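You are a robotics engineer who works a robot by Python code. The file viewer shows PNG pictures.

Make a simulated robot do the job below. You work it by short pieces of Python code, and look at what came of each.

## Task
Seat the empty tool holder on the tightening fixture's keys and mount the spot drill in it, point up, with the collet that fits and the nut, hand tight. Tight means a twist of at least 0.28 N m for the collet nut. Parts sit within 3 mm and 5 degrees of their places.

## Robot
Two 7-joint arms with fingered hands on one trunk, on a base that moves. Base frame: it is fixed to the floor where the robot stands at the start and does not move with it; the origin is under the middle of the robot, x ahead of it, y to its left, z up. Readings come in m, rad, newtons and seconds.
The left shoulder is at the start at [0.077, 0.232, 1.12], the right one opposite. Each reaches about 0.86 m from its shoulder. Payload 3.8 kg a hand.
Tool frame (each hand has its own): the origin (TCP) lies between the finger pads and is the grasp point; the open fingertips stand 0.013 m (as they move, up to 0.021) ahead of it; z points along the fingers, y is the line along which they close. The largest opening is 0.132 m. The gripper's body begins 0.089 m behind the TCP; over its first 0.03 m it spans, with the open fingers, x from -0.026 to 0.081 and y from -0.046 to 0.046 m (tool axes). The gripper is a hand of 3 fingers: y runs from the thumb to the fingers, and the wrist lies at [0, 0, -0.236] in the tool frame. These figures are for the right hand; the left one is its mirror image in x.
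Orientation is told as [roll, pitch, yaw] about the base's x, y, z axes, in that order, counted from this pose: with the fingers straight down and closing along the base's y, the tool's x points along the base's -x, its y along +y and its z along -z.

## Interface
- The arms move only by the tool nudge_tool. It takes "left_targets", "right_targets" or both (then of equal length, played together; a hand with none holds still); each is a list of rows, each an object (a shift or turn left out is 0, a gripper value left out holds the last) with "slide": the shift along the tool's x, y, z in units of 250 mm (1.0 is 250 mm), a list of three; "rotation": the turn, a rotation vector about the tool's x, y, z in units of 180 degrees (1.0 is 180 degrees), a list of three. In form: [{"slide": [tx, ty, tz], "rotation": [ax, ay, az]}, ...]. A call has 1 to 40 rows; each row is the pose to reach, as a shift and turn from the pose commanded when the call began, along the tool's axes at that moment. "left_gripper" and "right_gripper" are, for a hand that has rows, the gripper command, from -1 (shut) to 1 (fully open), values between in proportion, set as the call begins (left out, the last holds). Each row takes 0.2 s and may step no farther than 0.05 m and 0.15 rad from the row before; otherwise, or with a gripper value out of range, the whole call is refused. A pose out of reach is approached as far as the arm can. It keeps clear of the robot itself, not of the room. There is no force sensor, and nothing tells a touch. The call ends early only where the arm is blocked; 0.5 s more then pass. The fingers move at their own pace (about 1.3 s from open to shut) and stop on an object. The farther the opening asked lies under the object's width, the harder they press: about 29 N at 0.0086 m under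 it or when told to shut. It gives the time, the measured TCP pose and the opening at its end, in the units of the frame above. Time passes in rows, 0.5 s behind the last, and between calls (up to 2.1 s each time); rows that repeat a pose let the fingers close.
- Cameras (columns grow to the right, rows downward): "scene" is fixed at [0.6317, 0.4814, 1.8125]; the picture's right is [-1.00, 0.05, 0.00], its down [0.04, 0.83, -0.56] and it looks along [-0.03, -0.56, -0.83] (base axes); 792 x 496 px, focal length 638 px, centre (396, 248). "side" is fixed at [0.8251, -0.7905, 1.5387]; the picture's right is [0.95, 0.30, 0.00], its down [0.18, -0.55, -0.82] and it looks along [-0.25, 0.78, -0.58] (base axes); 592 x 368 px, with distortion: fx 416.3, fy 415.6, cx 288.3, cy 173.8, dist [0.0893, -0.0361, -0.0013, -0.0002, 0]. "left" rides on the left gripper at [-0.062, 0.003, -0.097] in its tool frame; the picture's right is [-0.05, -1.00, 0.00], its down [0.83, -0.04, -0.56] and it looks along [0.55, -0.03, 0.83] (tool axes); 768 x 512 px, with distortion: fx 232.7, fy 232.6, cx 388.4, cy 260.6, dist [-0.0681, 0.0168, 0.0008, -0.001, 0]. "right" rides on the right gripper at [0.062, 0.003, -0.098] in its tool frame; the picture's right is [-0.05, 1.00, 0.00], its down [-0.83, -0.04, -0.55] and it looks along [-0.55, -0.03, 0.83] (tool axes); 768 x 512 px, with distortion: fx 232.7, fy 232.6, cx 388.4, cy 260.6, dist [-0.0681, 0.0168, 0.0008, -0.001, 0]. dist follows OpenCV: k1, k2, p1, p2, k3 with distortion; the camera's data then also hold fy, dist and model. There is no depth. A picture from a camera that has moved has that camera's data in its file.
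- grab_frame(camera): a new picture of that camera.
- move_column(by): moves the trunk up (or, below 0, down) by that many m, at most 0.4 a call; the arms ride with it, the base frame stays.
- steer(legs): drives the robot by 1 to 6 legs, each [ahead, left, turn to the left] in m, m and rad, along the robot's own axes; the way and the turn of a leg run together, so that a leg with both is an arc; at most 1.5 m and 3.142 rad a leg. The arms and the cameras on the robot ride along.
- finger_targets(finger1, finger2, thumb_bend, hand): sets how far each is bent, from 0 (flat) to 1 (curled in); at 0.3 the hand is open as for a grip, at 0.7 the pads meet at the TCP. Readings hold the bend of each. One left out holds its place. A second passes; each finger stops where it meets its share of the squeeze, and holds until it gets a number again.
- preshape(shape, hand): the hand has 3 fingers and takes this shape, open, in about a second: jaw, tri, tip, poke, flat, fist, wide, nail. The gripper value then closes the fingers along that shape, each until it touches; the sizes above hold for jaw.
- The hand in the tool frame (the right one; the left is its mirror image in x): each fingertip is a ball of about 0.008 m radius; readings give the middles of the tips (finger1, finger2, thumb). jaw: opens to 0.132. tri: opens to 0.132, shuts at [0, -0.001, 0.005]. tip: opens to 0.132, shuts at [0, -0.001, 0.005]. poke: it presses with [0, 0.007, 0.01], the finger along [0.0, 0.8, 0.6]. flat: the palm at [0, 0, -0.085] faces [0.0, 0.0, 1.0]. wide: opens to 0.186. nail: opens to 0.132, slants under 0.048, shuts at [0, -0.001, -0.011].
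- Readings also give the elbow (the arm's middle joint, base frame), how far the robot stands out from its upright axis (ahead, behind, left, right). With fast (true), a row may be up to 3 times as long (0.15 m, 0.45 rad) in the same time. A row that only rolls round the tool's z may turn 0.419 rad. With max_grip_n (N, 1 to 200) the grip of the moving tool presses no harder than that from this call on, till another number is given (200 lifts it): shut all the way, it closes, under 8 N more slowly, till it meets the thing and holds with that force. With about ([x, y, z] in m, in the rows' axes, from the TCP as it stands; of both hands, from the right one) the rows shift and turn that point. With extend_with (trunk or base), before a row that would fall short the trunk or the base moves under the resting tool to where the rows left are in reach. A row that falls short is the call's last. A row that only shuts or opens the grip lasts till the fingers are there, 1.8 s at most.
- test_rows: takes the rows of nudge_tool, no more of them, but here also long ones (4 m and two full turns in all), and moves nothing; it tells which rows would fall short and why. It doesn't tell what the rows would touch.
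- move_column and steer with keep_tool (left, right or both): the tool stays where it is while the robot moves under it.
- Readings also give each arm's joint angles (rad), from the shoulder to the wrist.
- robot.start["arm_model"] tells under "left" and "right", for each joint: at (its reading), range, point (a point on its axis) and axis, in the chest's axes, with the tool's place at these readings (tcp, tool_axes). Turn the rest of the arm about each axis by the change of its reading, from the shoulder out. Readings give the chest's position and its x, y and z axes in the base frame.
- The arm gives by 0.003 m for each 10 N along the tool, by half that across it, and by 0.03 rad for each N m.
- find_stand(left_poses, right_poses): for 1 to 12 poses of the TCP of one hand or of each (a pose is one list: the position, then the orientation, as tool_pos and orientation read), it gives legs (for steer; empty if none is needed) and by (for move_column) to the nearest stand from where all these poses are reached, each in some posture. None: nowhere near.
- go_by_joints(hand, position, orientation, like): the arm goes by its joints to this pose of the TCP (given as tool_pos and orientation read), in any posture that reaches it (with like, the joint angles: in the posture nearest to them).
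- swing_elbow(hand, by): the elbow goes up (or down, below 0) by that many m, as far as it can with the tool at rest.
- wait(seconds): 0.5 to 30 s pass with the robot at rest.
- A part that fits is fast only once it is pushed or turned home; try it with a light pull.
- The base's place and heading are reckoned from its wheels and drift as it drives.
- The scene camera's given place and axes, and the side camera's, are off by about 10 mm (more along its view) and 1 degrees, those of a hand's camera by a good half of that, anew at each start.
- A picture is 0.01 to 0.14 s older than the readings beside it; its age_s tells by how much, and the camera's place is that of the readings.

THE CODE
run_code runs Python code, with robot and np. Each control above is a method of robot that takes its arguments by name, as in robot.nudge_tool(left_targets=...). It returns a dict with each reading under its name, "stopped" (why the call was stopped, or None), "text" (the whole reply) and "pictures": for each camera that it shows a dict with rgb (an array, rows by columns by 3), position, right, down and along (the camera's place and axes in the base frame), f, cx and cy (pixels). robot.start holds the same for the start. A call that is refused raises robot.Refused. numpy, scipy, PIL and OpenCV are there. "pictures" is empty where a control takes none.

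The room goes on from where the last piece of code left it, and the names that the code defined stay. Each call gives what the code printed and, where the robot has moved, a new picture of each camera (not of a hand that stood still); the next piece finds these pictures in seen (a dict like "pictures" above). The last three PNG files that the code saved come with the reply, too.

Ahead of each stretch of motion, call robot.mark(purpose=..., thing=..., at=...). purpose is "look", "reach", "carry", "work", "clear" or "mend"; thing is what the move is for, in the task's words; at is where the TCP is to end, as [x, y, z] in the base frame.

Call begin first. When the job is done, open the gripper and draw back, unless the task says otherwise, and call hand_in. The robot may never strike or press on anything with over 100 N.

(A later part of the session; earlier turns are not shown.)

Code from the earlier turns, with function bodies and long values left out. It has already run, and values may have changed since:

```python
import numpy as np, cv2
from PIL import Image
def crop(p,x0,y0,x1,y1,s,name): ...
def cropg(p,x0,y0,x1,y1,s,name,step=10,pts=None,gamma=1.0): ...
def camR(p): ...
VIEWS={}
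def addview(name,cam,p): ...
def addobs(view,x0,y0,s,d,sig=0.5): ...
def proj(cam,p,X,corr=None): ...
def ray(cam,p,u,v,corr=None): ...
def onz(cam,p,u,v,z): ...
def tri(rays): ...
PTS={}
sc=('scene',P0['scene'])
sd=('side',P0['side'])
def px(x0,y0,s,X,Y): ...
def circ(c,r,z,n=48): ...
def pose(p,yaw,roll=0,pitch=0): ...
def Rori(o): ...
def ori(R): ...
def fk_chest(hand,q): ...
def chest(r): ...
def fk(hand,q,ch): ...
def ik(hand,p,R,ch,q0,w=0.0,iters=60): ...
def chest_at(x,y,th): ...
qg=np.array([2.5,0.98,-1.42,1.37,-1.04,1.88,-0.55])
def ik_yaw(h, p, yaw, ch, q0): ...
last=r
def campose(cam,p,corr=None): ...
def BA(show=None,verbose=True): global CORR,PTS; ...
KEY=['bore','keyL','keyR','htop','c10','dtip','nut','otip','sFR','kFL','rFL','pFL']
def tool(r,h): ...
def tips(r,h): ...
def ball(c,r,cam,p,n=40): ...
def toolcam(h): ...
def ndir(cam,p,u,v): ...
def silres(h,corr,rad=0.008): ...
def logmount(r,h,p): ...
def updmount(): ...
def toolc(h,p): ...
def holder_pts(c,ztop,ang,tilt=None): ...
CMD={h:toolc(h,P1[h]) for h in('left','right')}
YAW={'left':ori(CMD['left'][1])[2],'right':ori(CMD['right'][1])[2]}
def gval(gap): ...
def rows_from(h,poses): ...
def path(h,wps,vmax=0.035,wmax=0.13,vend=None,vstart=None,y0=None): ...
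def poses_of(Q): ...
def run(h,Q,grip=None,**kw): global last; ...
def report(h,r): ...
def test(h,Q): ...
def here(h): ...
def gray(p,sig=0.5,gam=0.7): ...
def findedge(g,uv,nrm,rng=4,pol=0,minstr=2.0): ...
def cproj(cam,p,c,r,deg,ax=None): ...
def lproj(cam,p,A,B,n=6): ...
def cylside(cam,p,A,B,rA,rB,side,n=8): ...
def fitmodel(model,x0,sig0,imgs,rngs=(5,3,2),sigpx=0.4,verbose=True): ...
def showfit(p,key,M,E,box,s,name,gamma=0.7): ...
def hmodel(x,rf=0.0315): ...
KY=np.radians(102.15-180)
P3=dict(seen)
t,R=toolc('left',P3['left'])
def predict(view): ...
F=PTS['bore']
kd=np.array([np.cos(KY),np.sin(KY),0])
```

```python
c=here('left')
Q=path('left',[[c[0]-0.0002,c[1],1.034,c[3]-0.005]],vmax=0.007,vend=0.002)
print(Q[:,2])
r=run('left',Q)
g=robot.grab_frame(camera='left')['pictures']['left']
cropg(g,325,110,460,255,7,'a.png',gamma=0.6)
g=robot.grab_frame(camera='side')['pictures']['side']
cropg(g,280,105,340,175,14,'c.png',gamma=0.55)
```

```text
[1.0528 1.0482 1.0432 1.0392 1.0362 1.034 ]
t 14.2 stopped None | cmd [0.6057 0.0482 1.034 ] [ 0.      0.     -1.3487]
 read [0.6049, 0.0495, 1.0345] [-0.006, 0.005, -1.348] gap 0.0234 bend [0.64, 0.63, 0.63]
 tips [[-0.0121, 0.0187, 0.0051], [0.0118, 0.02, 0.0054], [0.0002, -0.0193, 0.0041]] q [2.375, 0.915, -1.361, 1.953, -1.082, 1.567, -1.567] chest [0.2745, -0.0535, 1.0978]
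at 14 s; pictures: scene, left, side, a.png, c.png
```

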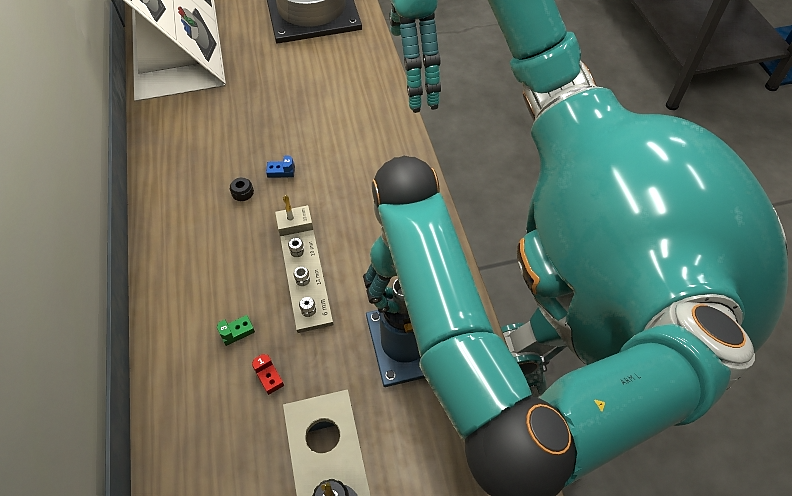

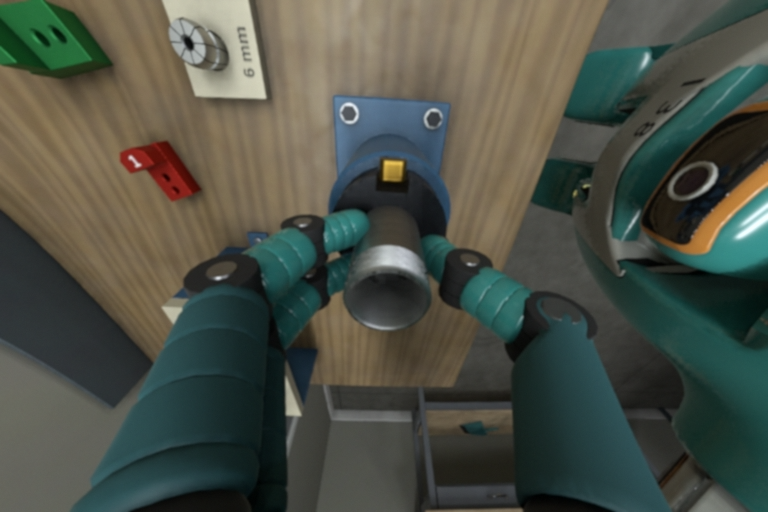

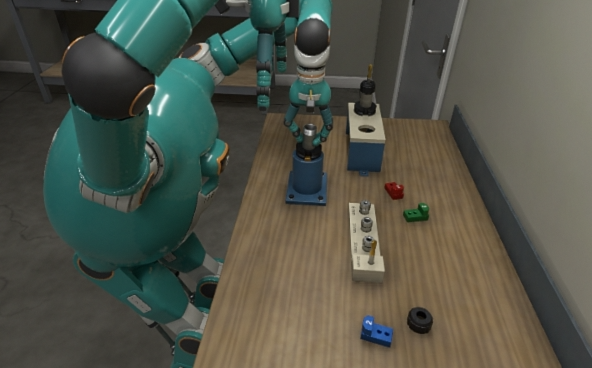

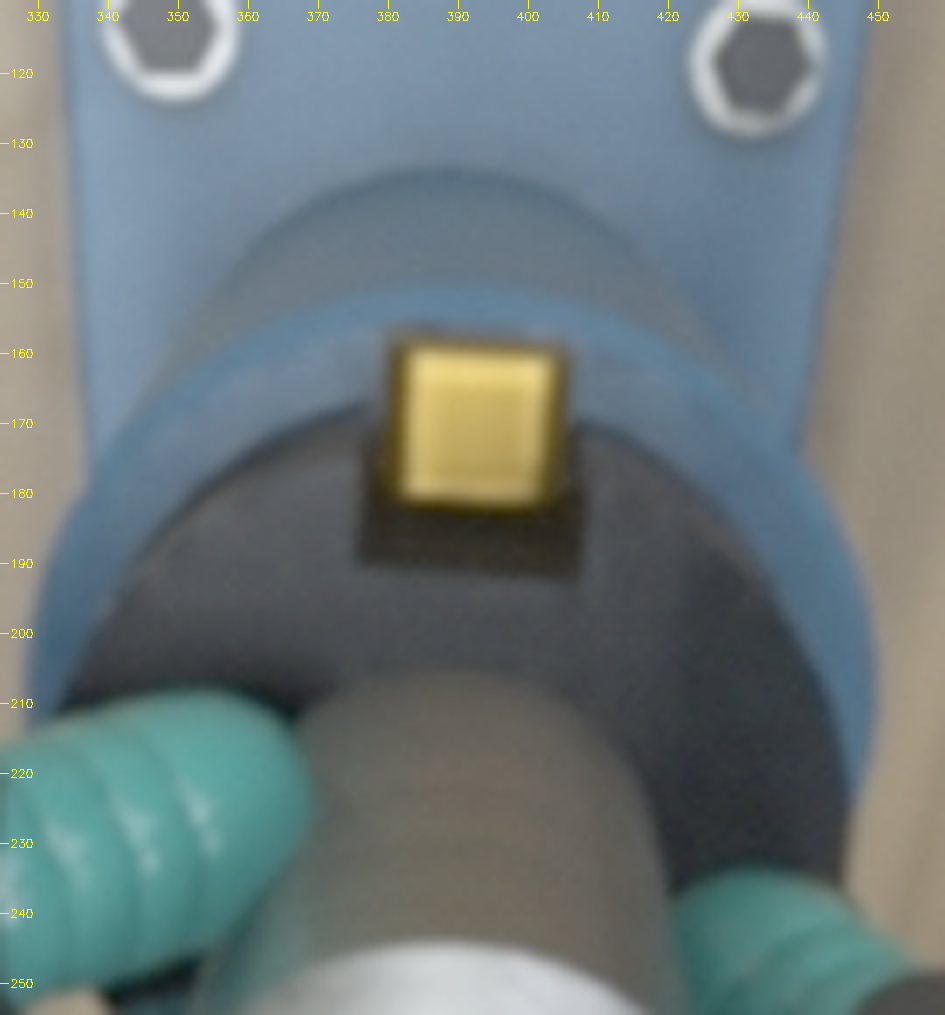

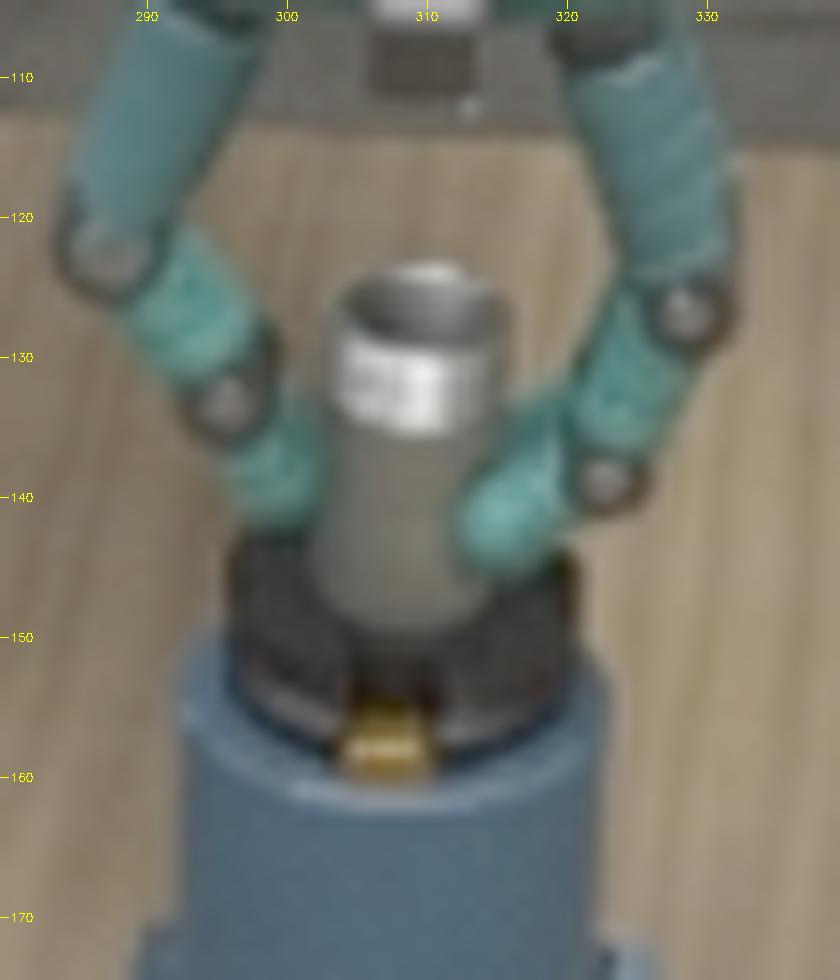

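```python
P4=dict(seen)
az=np.radians(44); PK=F[:2]+0.18*np.array([np.cos(az),np.sin(az)])
c=here('left')
Q=path('left',[[c[0],c[1],1.085,c[3]],[c[0]+0.025,c[1]+0.025,1.112,c[3]+0.35],[PK[0],PK[1],1.10,az]],vmax=0.03,wmax=0.14)
Q=np.vstack([[c],Q]); print(Q[:,:4]); test('left',Q)
robot.mark(purpose='clear',thing='empty tool holder',at=[float(PK[0]),float(PK[1]),1.10])
r=run('left',Q,grip=gval(0.07))
```

```text
[[ 0.6057  0.0482  1.034  -1.3487]
 [ 0.6057  0.0482  1.0504 -1.3487]
 [ 0.6057  0.0482  1.0756 -1.3487]
 [ 0.6116  0.0542  1.0996 -1.2684]
 [ 0.6217  0.0643  1.1086 -1.1292]
 [ 0.6313  0.0738  1.112  -0.99  ]
 [ 0.6405  0.0828  1.112  -0.8508]
 [ 0.6496  0.0917  1.1119 -0.7116]
 [ 0.6585  0.1005  1.1118 -0.5725]
 [ 0.6674  0.1091  1.1116 -0.4333]
 [ 0.6761  0.1176  1.1112 -0.2941]
 [ 0.6846  0.1258  1.1107 -0.1549]
 [ 0.6929  0.1338  1.1099 -0.0158]
 [ 0.7011  0.1417  1.1089  0.1234]
 [ 0.709   0.1492  1.1076  0.2626]
 [ 0.7167  0.1565  1.106   0.4018]
 [ 0.7237  0.163   1.1042  0.5306]
 [ 0.7291  0.168   1.1025  0.6346]
 [ 0.7331  0.1717  1.1011  0.7137]
 [ 0.7358  0.1742  1.1     0.7679]]
20 rows: every row is in reach
left fingertips at the last pose, as now bent (base frame): [[0.731, 0.196, 1.094], [0.713, 0.18, 1.094], [0.749, 0.16, 1.095]]
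t 19.7 stopped None | cmd [0.7358 0.1742 1.1   ] [0.     0.     0.7679]
 read [0.7358, 0.1733, 1.0994] [0.0, 0.003, 0.766] gap 0.0697 bend [0.49, 0.49, 0.49]
 tips [[-0.0115, 0.0423, 0.005], [0.0117, 0.0433, 0.0045], [-0.0003, -0.0437, 0.004]] q [2.525, 0.974, -1.702, 1.374, -0.998, 1.656, -0.136] chest [0.2732, -0.0544, 1.0993]
at 20 s; pictures: scene, left, side
```

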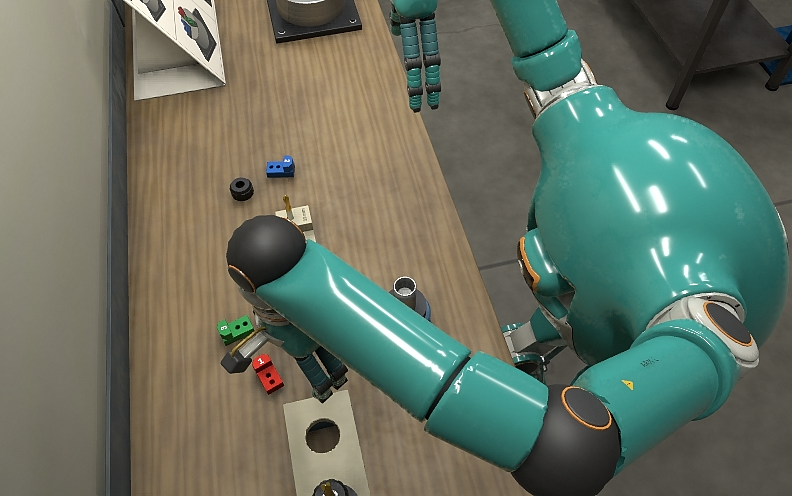

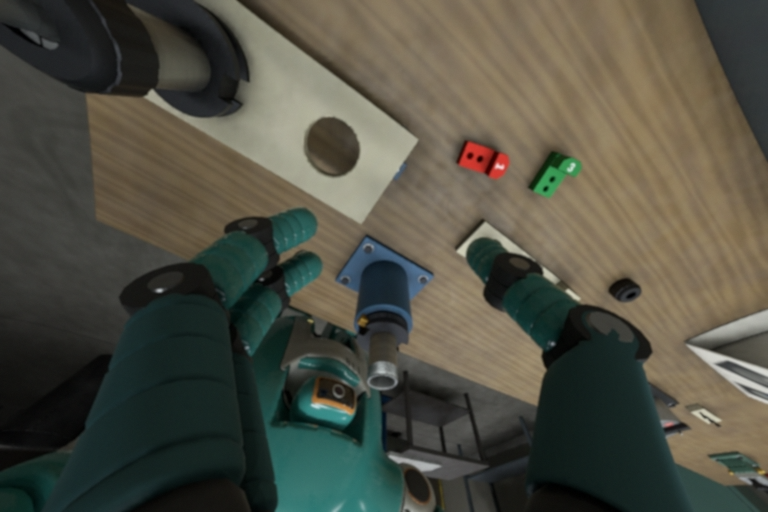

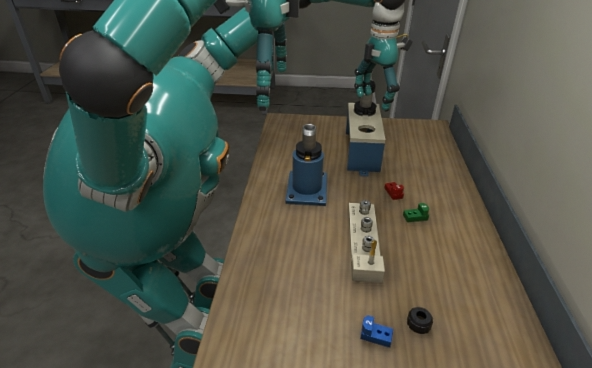

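```python
P5=dict(seen); addview('left5','left',P5['left']); addview('scene5','scene',P5['scene']); addview('side5','side',P5['side']); addview('left4','left',P4['left'])
logmount(last,'left',P5['left'])
Hc=np.array([F[0],F[1],1.064]); ring=circ(Hc,0.0158,1.064,24)
a=cropg(P5['scene'],380,265,430,315,14,None,pts=proj(*sc,ring)); b=cropg(P5['side'],285,115,335,165,14,None,pts=proj(*sd,ring),gamma=0.6)
Image.fromarray(np.hstack([a,b])).save('a.png')
cropg(P5['left'],325,205,445,400,7,'b.png',gamma=0.6,pts=np.vstack([predict('left5'),proj(*VIEWS['left5'],ring)]))
cropg(P5['left'],0,0,420,240,3,'c.png',gamma=0.6,pts=predict('left5'))
```

```text
at 20 s; pictures: a.png, b.png, c.png
```

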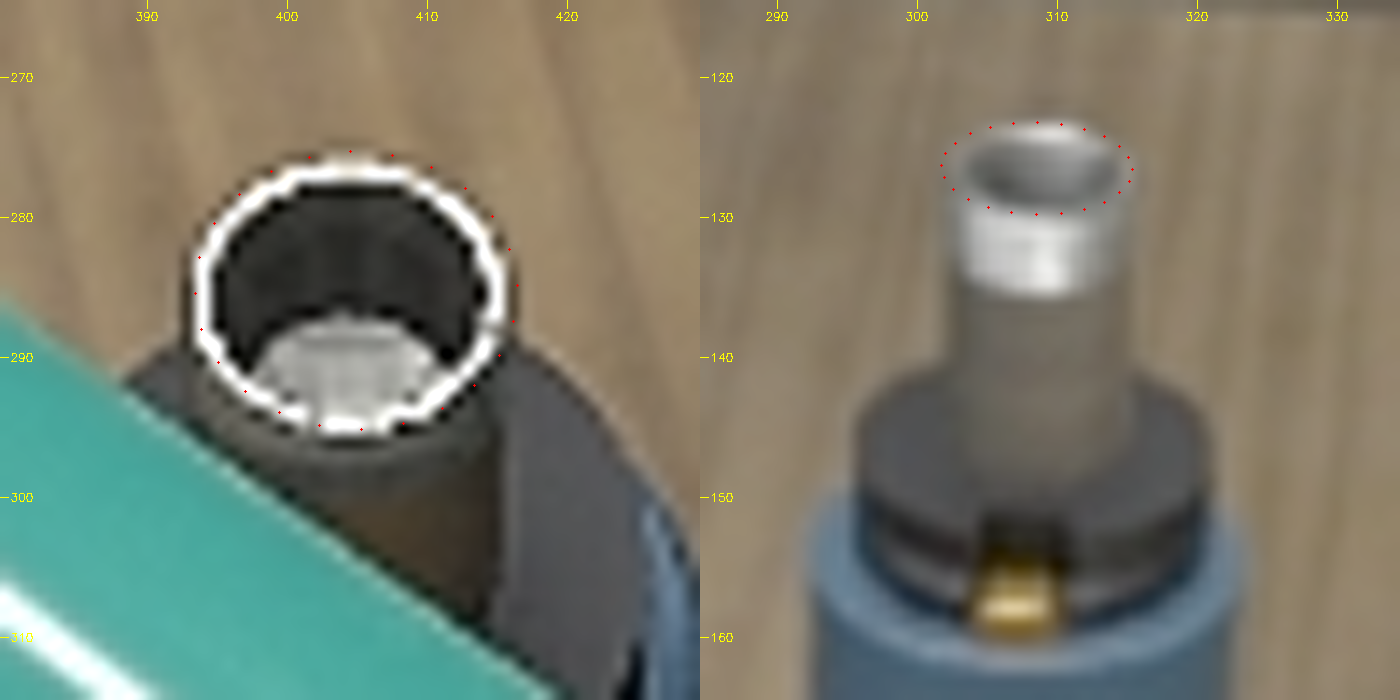

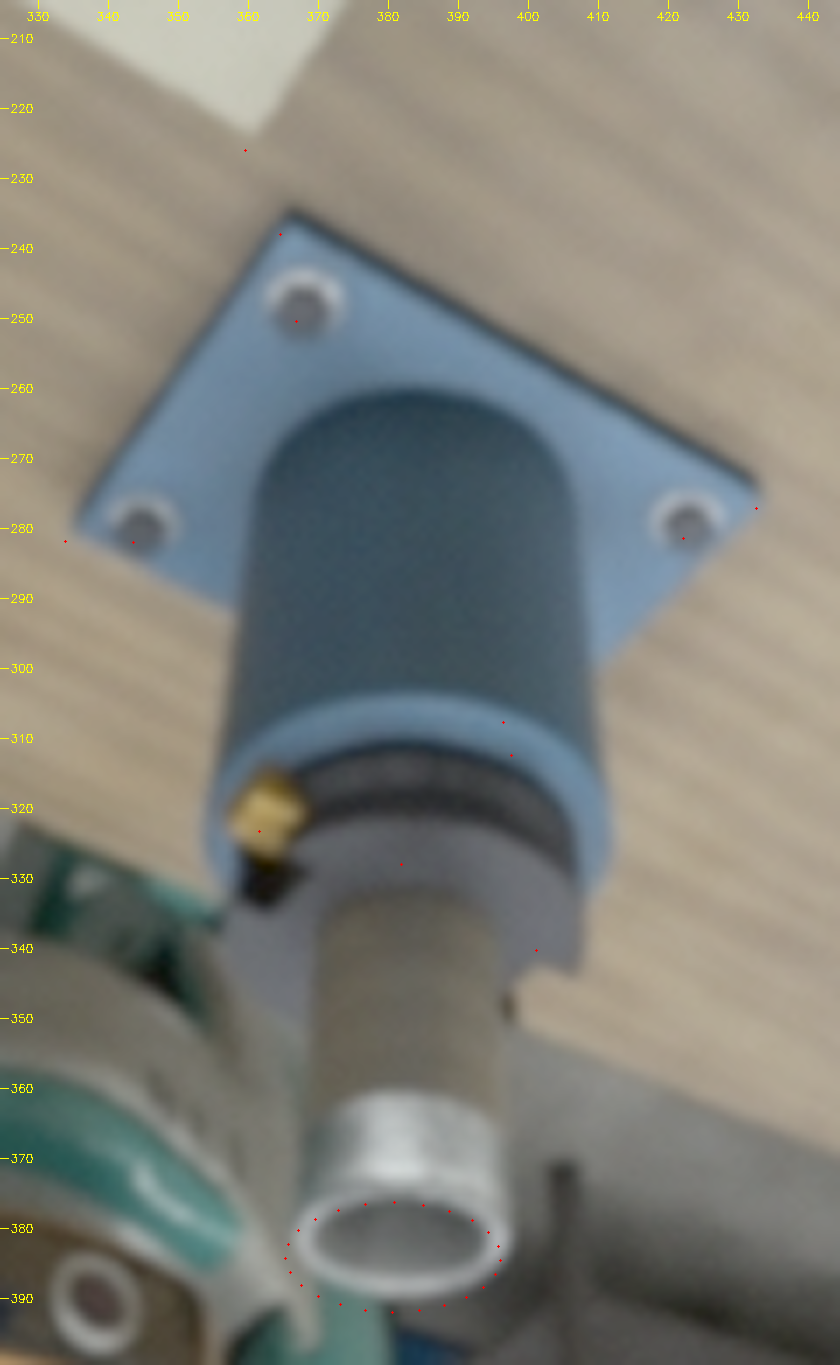

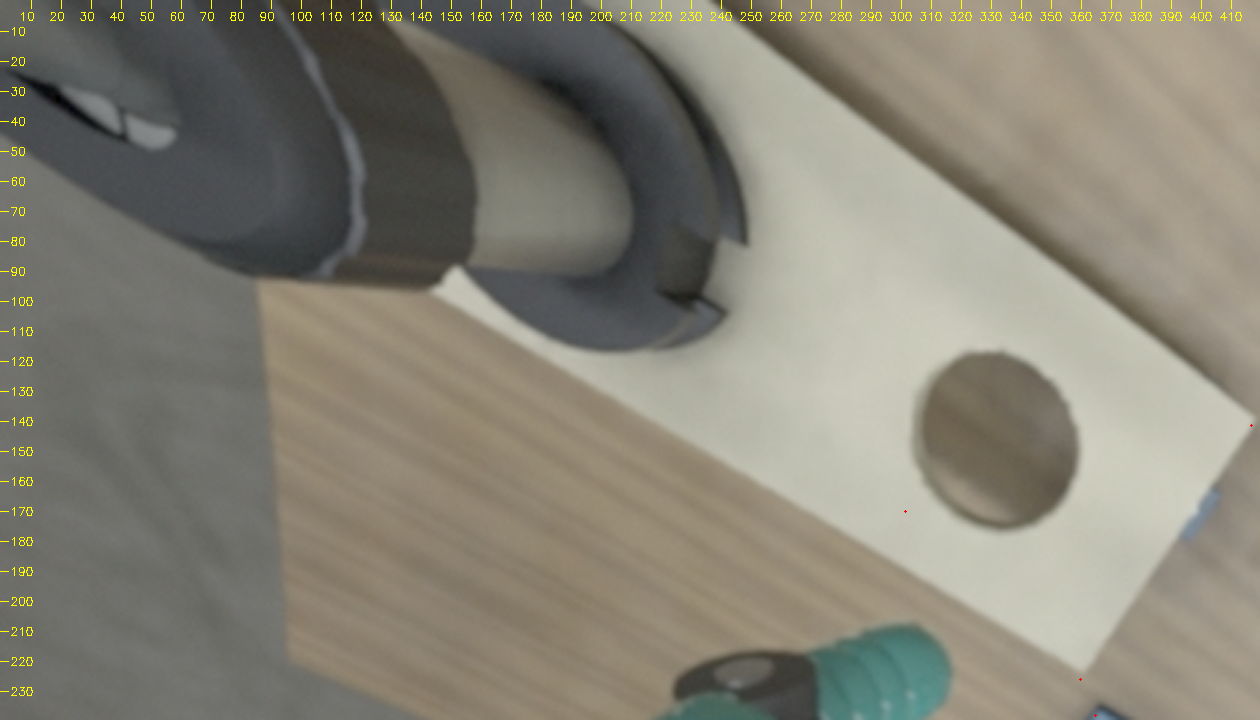

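```python
addobs('scene5',380,265,14,dict(H=(350,298)),0.3); addobs('side5',285,115,14,dict(H=(343,170)),0.4)
addobs('left5',325,205,7,dict(H=(404,1240),sNR=(253,138),pFL=(290,221),pFR=(762,494),pNL=(73,525),bFL=(302,312),bFR=(688,527),bNL=(141,532),keyL=(267,820)),0.5)
addobs('left5',0,0,3,dict(sFR=(1254,419)),0.6)
updmount(); BA(KEY+['H'])
C=PTS['c10']; H=PTS['H']; chn=chest(last)
q0=np.array(last['right_joint angles'])
for zt in (1.03,1.1):
  q1,e=ik_yaw('right',[C[0],C[1],zt],1.78,chn,qg); print(q1,e)
  for s in np.linspace(0,1,9):
    p,R,pts,_=fk('right',q0+s*(q1-q0),chn); print('  ',round(s,2),p,R[:,2],pts[3])
W=[[C[0],C[1],1.03,1.78],[C[0],C[1],0.92,1.78],[C[0],C[1],1.1,1.78],[H[0],H[1],1.12,1.78],[H[0],H[1],1.08,1.78],[H[0],H[1],1.18,1.78]]
test('right',W)
```

```text
scene [ 0.0062  0.0061 -0.014  -0.0046 -0.0166 -0.014 ] [0.0025 0.0025 0.0021 0.0024 0.0027 0.0024]
side [-0.0021 -0.0056  0.0105 -0.0005 -0.0005  0.0003] [0.003  0.0035 0.003  0.0034 0.003  0.0028]
left [-0.0023 -0.      0.0088 -0.0035  0.0001  0.0056] [0.0004 0.0003 0.0004 0.0024 0.0019 0.0018]
right [ 0.0062 -0.0016  0.0009  0.0043  0.01   -0.0046] [0.0005 0.0004 0.0004 0.0023 0.0026 0.0022]
drift [-0.0012  0.0034  0.0022]
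H [0.6072 0.0497 1.0635] [0.6 0.8 0.9]
bore [0.6064 0.0493 0.9905] [0.6 0.7 1. ]
c10 [ 0.7885 -0.1256  0.9192] [0.9 0.9 1. ]
dtip [ 0.8016 -0.1852  0.9749] [1.  0.9 1. ]
htop [0.7216 0.2283 1.0573] [0.6 0.6 1.2]
kFL [ 0.8211 -0.1591  0.9145] [1.  0.9 1. ]
keyL [0.6005 0.0783 0.9973] [0.6 0.6 0.8]
keyR [0.6132 0.0202 0.9972] [0.5 0.5 0.8]
nut [ 0.9019 -0.2703  0.9061] [1.4 1.2 1.4]
otip [0.7003 0.3256 1.124 ] [0.9 0.9 1.6]
pFL [0.6408 0.1225 0.8911] [0.7 0.6 1. ]
rFL [0.7805 0.0263 0.8931] [0.7 0.6 1. ]
sFR [0.7763 0.1841 0.984 ] [0.5 0.5 1.1]
scene0 rms 0.19 [] []
right0 rms 0.26 [ 0.1  0.3 -0.1 -0.6  0.7  1.2] []
left0 rms 0.25 [ 0.1  0.1  0.2 -0.5  0.5  0.1] []
side0 rms 0.2 [] []
left1 rms 0.21 [-0.   0.1  0.3  0.3  0.3 -1.8] []
right1 rms 0.23 [-0.2 -0.1  0.1  0.7 -1.1  2.3] [('pNR', array([ 0.9, -0.2]))]
left2 rms 0.58 [-0.3 -0.4 -0.3  2.7 -1.6  1.1] [('keyR', array([-0.7,  1.7]))]
left3 rms 0.15 [-0.2 -0.3  0.   0.   1.2 -1.6] []
left5 rms 0.21 [-0.4  0.5 -0.1 -2.7 -1.8  0.4] []
scene5 rms 0.09 [] []
side5 rms 0.07 [] []
[ 2.3406  1.1585 -1.603   1.6161 -1.1446  1.5867  0.9282] 2.833024662959633e-16
   0.0 [ 0.595  -0.1728  1.2611] [ 0.0003  0.0029 -0.9999] [ 0.4924 -0.4125  1.3497]
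   0.12 [ 0.6323 -0.2526  1.2719] [ 0.1092  0.1206 -0.9866] [ 0.4565 -0.4728  1.3311]
   0.25 [ 0.6649 -0.3243  1.2543] [ 0.1596  0.2504 -0.9548] [ 0.4423 -0.5226  1.2904]
   0.38 [ 0.7002 -0.3632  1.2096] [ 0.1478  0.3745 -0.9153] [ 0.4543 -0.5535  1.2399]
   0.5 [ 0.7379 -0.355   1.153 ] [ 0.0799  0.4627 -0.8828] [ 0.4901 -0.5602  1.1948]
   0.62 [ 0.769  -0.3041  1.1017] [-0.0195  0.4807 -0.8766] [ 0.5402 -0.5413  1.1685]
   0.75 [ 0.7844 -0.2313  1.0639] [-0.102   0.4046 -0.9087] [ 0.5909 -0.5006  1.1694]
   0.88 [ 0.7862 -0.1645  1.0396] [-0.1085  0.235  -0.9658] [ 0.6277 -0.4453  1.1983]
   1.0 [ 0.7884 -0.1257  1.03  ] [ 0.     -0.     -0.9999] [ 0.639  -0.3843  1.2494]
[ 2.4834  1.1272 -1.6339  1.479  -1.0546  1.7062  0.8653] 4.0901753309859696e-16
   0.0 [ 0.595  -0.1728  1.2611] [ 0.0003  0.0029 -0.9999] [ 0.4924 -0.4125  1.3497]
   0.12 [ 0.6283 -0.2558  1.2787] [ 0.1087  0.1359 -0.9847] [ 0.4541 -0.4745  1.3309]
   0.25 [ 0.6576 -0.3297  1.266 ] [ 0.1566  0.2849 -0.9456] [ 0.4399 -0.5251  1.2885]
   0.38 [ 0.6921 -0.3688  1.2257] [ 0.1381  0.4249 -0.8946] [ 0.4544 -0.5551  1.2371]
   0.5 [ 0.7313 -0.3588  1.1753] [ 0.0586  0.5197 -0.8523] [ 0.4938 -0.5589  1.1939]
   0.62 [ 0.7646 -0.3053  1.133 ] [-0.0522  0.5321 -0.8449] [ 0.5466 -0.5359  1.1733]
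   0.75 [ 0.7818 -0.2308  1.1063] [-0.1374  0.4408 -0.8869] [ 0.5963 -0.4909  1.1831]
   0.88 [ 0.7852 -0.1637  1.0944] [-0.1319  0.2521 -0.9586] [ 0.6268 -0.4325  1.2222]
   1.0 [ 0.7884 -0.1257  1.1   ] [ 0.     -0.     -0.9999] [ 0.6263 -0.371   1.2817]
6 rows: right hand would fall short: row 1, 2, 3, 4, 5, 6 (row 1: joint 2 at its end (1 is at the shoulder); short by 0.121 m and 0.628 rad; another posture of the arm reaches the last pose; with extend_with the robot looks for a place from which the rows are in reach)
right fingertips at the last pose, as now bent (base frame): [[0.538, 0.022, 1.174], [0.533, 0.045, 1.174], [0.681, 0.064, 1.175]]
at 20 s; pictures: scene, side
```

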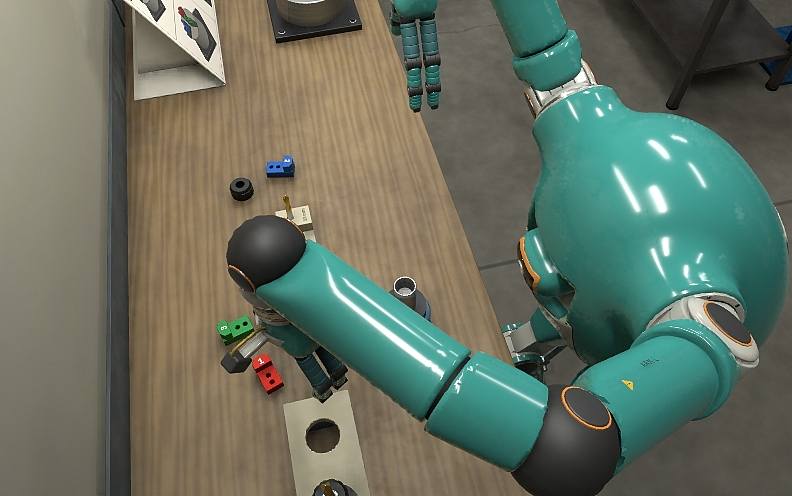

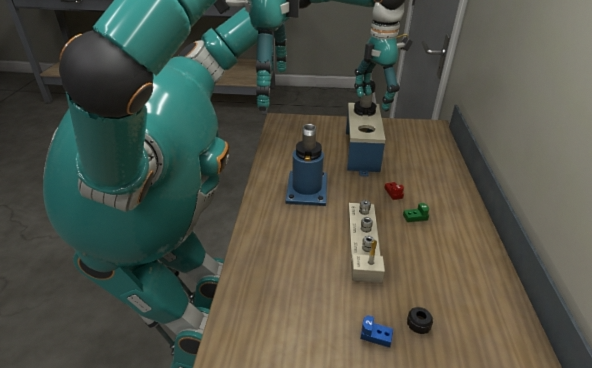

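```python
RY=1.78
q1,e=ik_yaw('right',[C[0],C[1],1.03],RY,chn,qg)
robot.mark(purpose='reach',thing='10 mm collet',at=[float(C[0]),float(C[1]),0.918])
r=robot.go_by_joints(hand='right',position=[float(C[0]),float(C[1]),1.03],orientation=[0,0,RY],like=[float(x) for x in q1]); last=r
CMD['right']=(np.array([C[0],C[1],1.03]),Rori([0,0,RY])); YAW['right']=RY
report('right',r)
```

```text
t 25.3 stopped None | cmd [ 0.7885 -0.1256  1.03  ] [0.   0.   1.78]
 read [0.7882, -0.1261, 1.0307] [0.002, -0.002, 1.779] gap 0.1321 bend [0.3, 0.3, 0.3]
 tips [[0.012, 0.0738, 0.0052], [-0.0113, 0.0736, 0.0055], [-0.0005, -0.0747, 0.0039]] q [2.314, 1.161, -1.559, 1.613, -1.161, 1.609, 0.935] chest [0.2743, -0.0542, 1.0976]
at 25 s; pictures: scene, right, side
```

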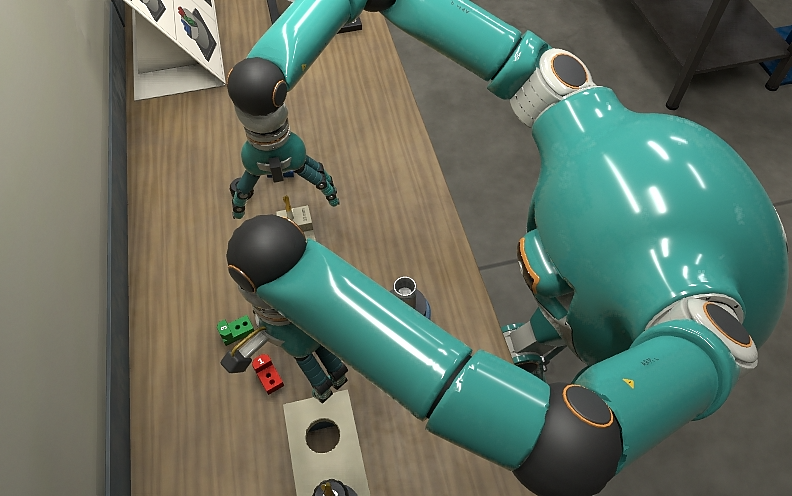

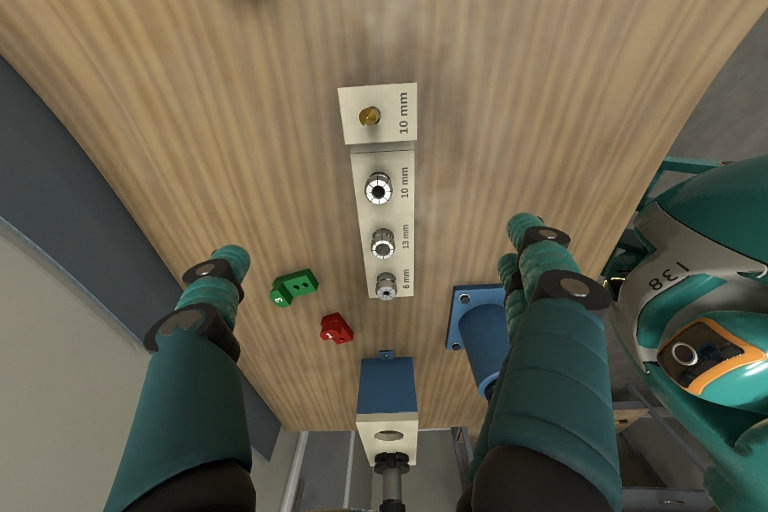

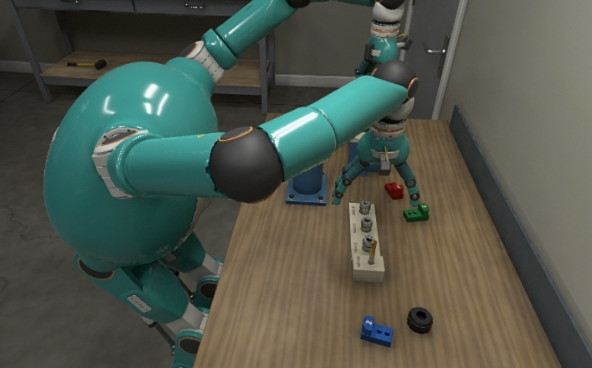

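```python
P6=dict(seen); addview('right6','right',P6['right']); logmount(last,'right',P6['right']); t,R=toolc('right',P6['right']); print(t,ori(R))
cropg(P6['right'],325,75,435,215,9,'a.png',pts=predict('right6'))
cropg(P6['right'],260,215,510,450,6,'b.png',pts=predict('right6'))
```

```text
[ 0.7878 -0.1273  1.0301] [ 0.0032 -0.0038  1.7813]
at 25 s; pictures: a.png, b.png
```

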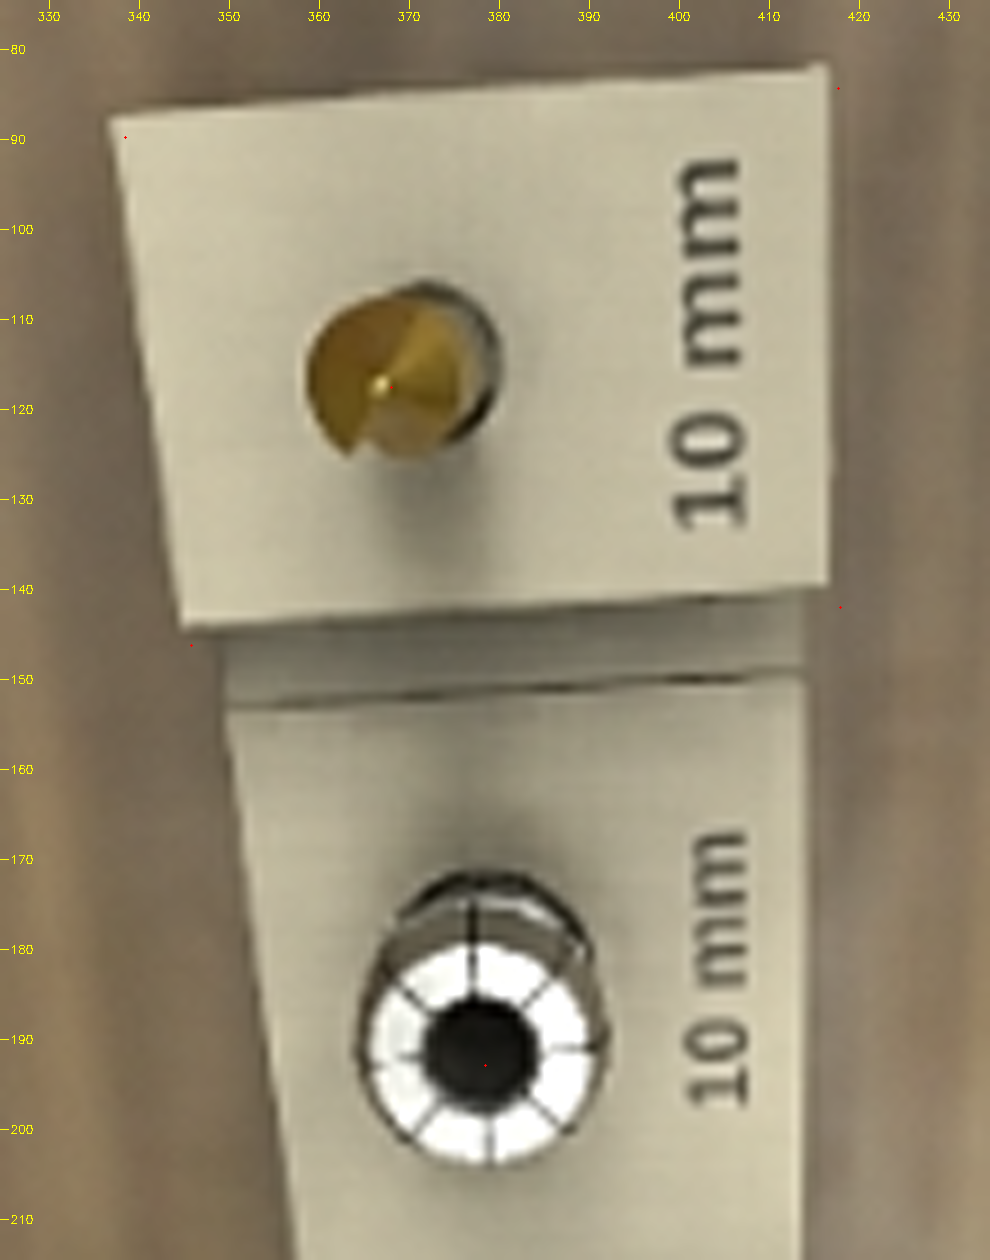

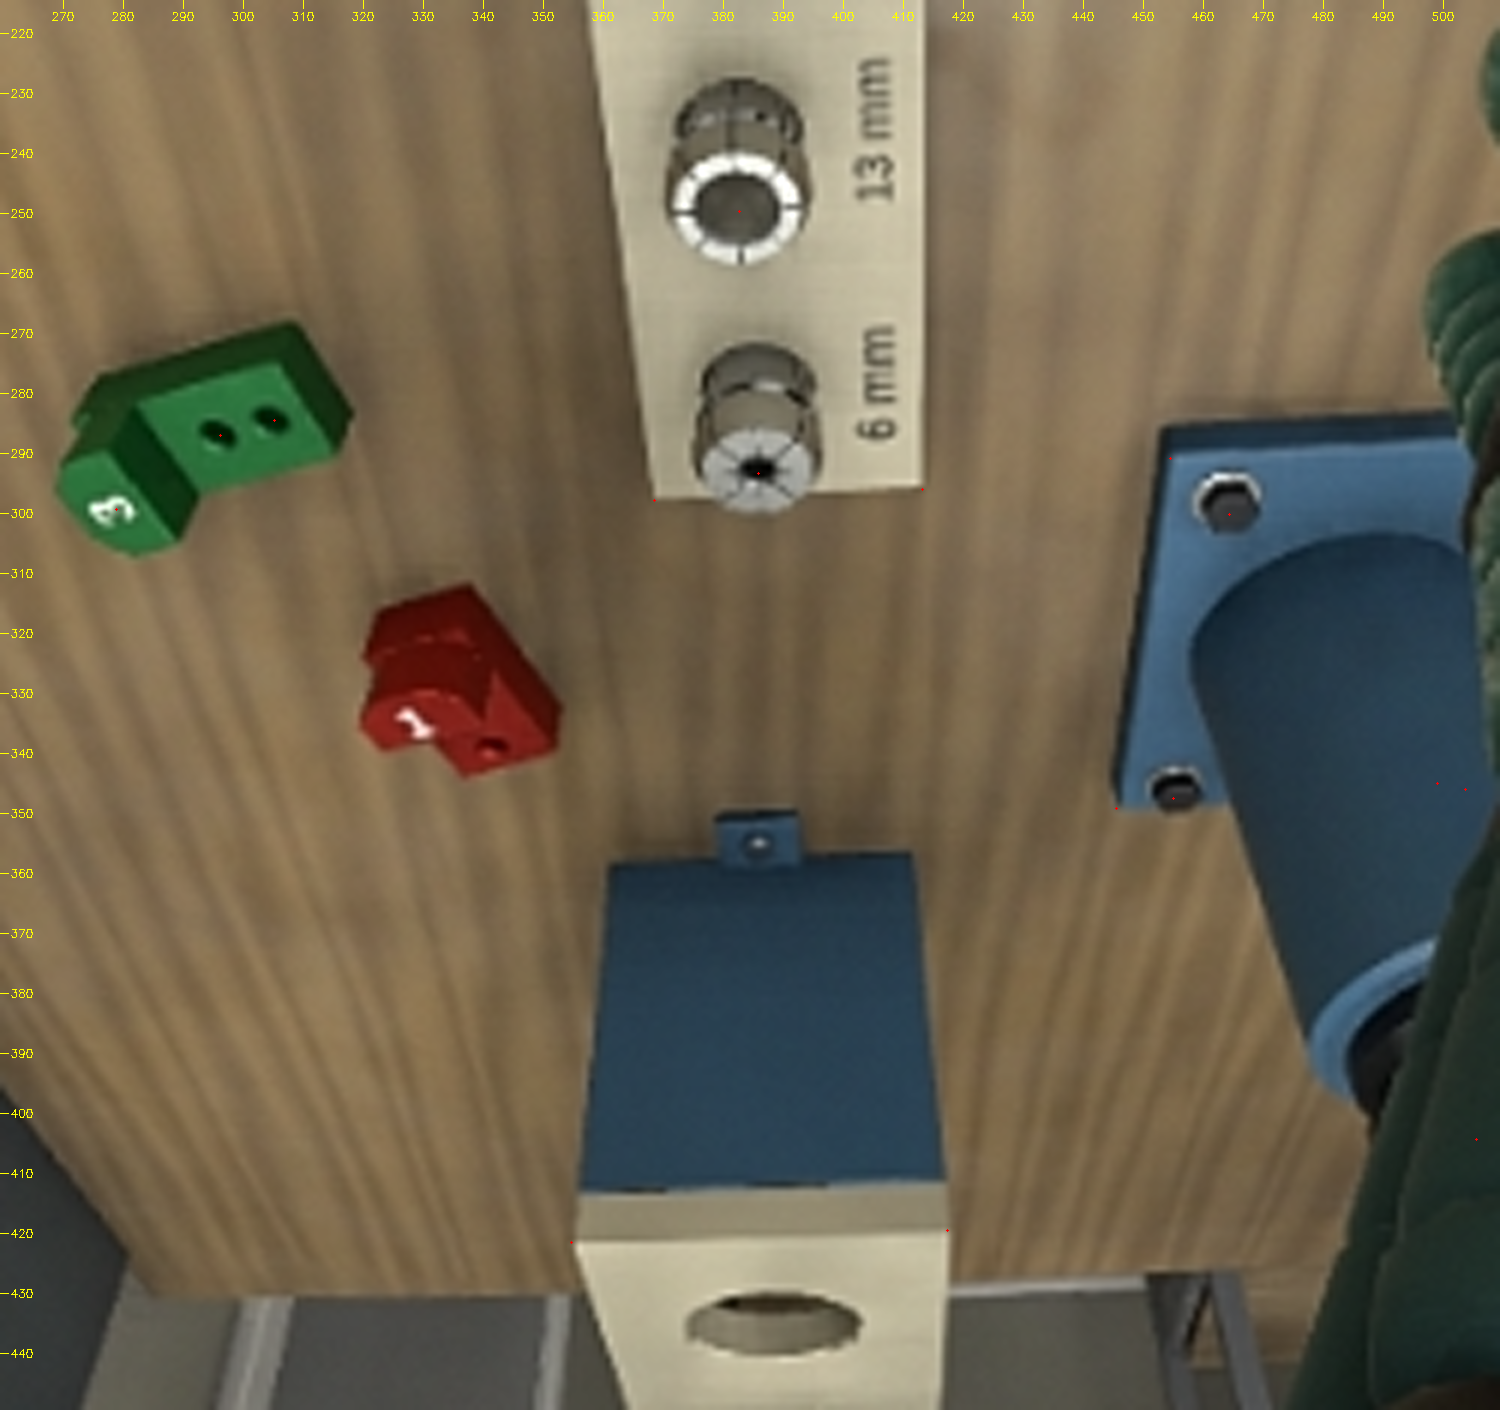

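```python
addobs('right6',325,75,9,dict(kFR=(108,118),kNR=(829,64),kNL=(829,585),kFL=(181,626),dtip=(380,384),c10=(481,1054)),0.4)
addobs('right6',260,215,6,dict(c13=(738,208),c6=(758,468),rFL=(654,498),rNL=(923,487),gh1=(218,435),gh2=(271,420),g3=(113,511),pFR=(1171,455),pFL=(1120,808),bFR=(1229,509),bFL=(1176,794),sFR=(574,1243),sNR=(949,1231)),0.4)
updmount(); BA(KEY+['H','c6','c13'])
C=PTS['c10']; H=PTS['H']
c6=PTS['c6']
prof=[(0.0,0.0108),(0.003,0.0125),(0.011,0.0125),(0.014,0.0125),(0.026,0.011)]
ims=[]
for vw,box,s in(('left2',(635,75,730,140),10),('left3',(185,20,255,85),10)):
    pts=np.concatenate([proj(*VIEWS[vw],circ(c6,r_,c6[2]-d,36)) for d,r_ in prof])
    ims.append(np.vstack([cropg(VIEWS[vw][1],*box,s,None,gamma=0.8),cropg(VIEWS[vw][1],*box,s,None,pts=pts,gamma=0.8)]))
Image.fromarray(np.hstack(ims)).save('a.png')
```

```text
scene [ 0.0069  0.0064 -0.0143 -0.0041 -0.0179 -0.0146] [0.0024 0.0024 0.0019 0.0023 0.0024 0.0022]
side [-0.0013 -0.0054  0.0091 -0.0005 -0.0011 -0.0009] [0.0028 0.0033 0.0024 0.0032 0.0027 0.0026]
left [-0.0024  0.0001  0.0087 -0.0027  0.001   0.0049] [0.0003 0.0003 0.0004 0.0022 0.0017 0.0017]
right [ 0.0061 -0.0013  0.001   0.0039  0.0096 -0.0039] [0.0004 0.0003 0.0004 0.0019 0.0021 0.0018]
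drift [-0.0012  0.0028  0.003 ]
H [0.6075 0.0495 1.0636] [0.6 0.7 0.8]
bore [0.6068 0.049  0.9906] [0.6 0.6 0.9]
c10 [ 0.7891 -0.126   0.9193] [0.6 0.6 0.7]
c13 [ 0.776  -0.0673  0.9193] [0.6 0.6 0.7]
c6 [ 0.763  -0.0086  0.9191] [0.5 0.5 0.7]
dtip [ 0.8021 -0.1847  0.9756] [0.6 0.6 0.9]
htop [0.7217 0.2282 1.0575] [0.6 0.6 1.2]
kFL [ 0.8219 -0.1598  0.9143] [0.6 0.6 0.8]
keyL [0.6008 0.078  0.9974] [0.5 0.5 0.7]
keyR [0.6136 0.02   0.9972] [0.5 0.5 0.7]
nut [ 0.9028 -0.2705  0.9062] [1.  1.  1.2]
otip [0.7002 0.3257 1.1243] [0.9 0.9 1.5]
pFL [0.641  0.1224 0.8914] [0.6 0.6 0.8]
rFL [0.781  0.0262 0.8932] [0.5 0.5 0.8]
sFR [0.7765 0.1841 0.9843] [0.5 0.5 0.8]
scene0 rms 0.19 [] []
right0 rms 0.27 [ 0.1  0.2 -0.1 -0.5  1.   0.8] []
left0 rms 0.27 [ 0.1  0.1  0.1 -0.4  0.6  0.2] []
side0 rms 0.2 [] []
left1 rms 0.24 [ 0.   0.2  0.2  0.2  0.6 -1.9] []
right1 rms 0.24 [-0.3 -0.1 -0.1  0.7 -0.9  0.8] [('pNR', array([ 0.9, -0.2])), ('dtip', array([0. , 0.8]))]
left2 rms 0.59 [-0.3 -0.4 -0.3  2.8 -1.4  0.9] [('keyR', array([-0.7,  1.8]))]
left3 rms 0.15 [-0.4 -0.4 -0.1  0.3  0.5 -2. ] []
left5 rms 0.24 [-0.4  0.5 -0.1 -3.2 -1.5  0.3] []
scene5 rms 0.08 [] []
side5 rms 0.05 [] []
right6 rms 0.12 [ 0.1  0.   0.5 -0.  -0.3  1.9] []
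at 25 s; pictures: a.png
```

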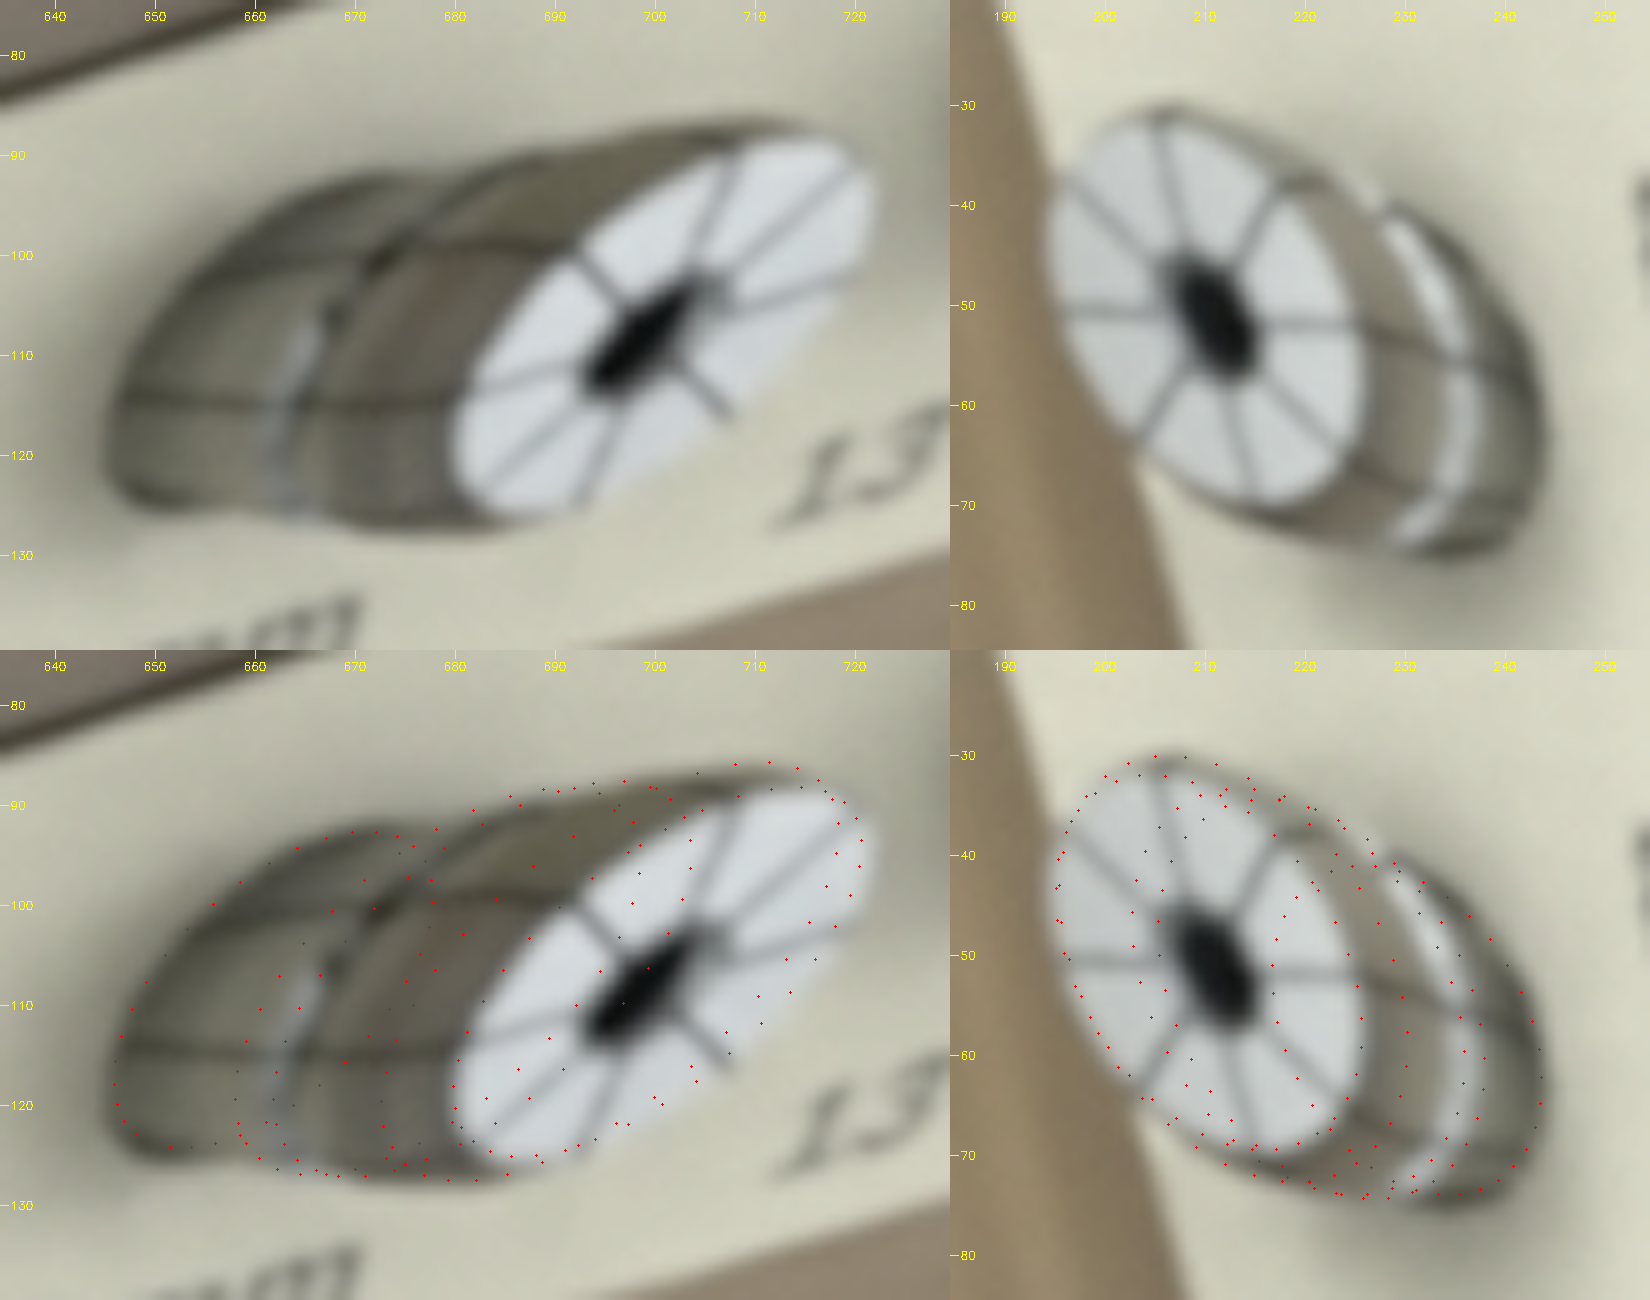

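```python
G=C[:2]-(Rori([0,0,RY])@np.array([0,0.0015,0]))[:2]+[0,0.0004]
Q=path('right',[[G[0],G[1],0.99,RY],[G[0],G[1],0.9178,RY]],vmax=0.028,vend=0.006)
print(Q[:,:3])
r=run('right',Q,grip=gval(0.045))
P7={'right':robot.grab_frame(camera='right')['pictures']['right']}; logmount(r,'right',P7['right']); print(toolc('right',P7['right'])[0])
cropg(P7['right'],300,180,460,320,8,'a.png',gamma=0.8)
```

```text
[[ 0.7894 -0.1254  1.0165]
 [ 0.7905 -0.1253  0.9961]
 [ 0.7905 -0.1253  0.9724]
 [ 0.7905 -0.1253  0.9526]
 [ 0.7905 -0.1253  0.9369]
 [ 0.7905 -0.1253  0.9253]
 [ 0.7905 -0.1253  0.9178]]
t 27.1 stopped None | cmd [ 0.7905 -0.1253  0.9178] [0.   0.   1.78]
 read [0.7908, -0.1259, 0.9182] [0.004, -0.002, 1.779] gap 0.0498 bend [0.57, 0.57, 0.53]
 tips [[0.0121, 0.0299, 0.005], [-0.0128, 0.0303, 0.0048], [-0.0002, -0.0362, 0.0038]] q [2.135, 1.143, -1.628, 1.716, -1.299, 1.389, 0.984] chest [0.2721, -0.0537, 1.1014]
[ 0.7897 -0.1259  0.9175]
at 27 s; pictures: scene, right, side, a.png
```

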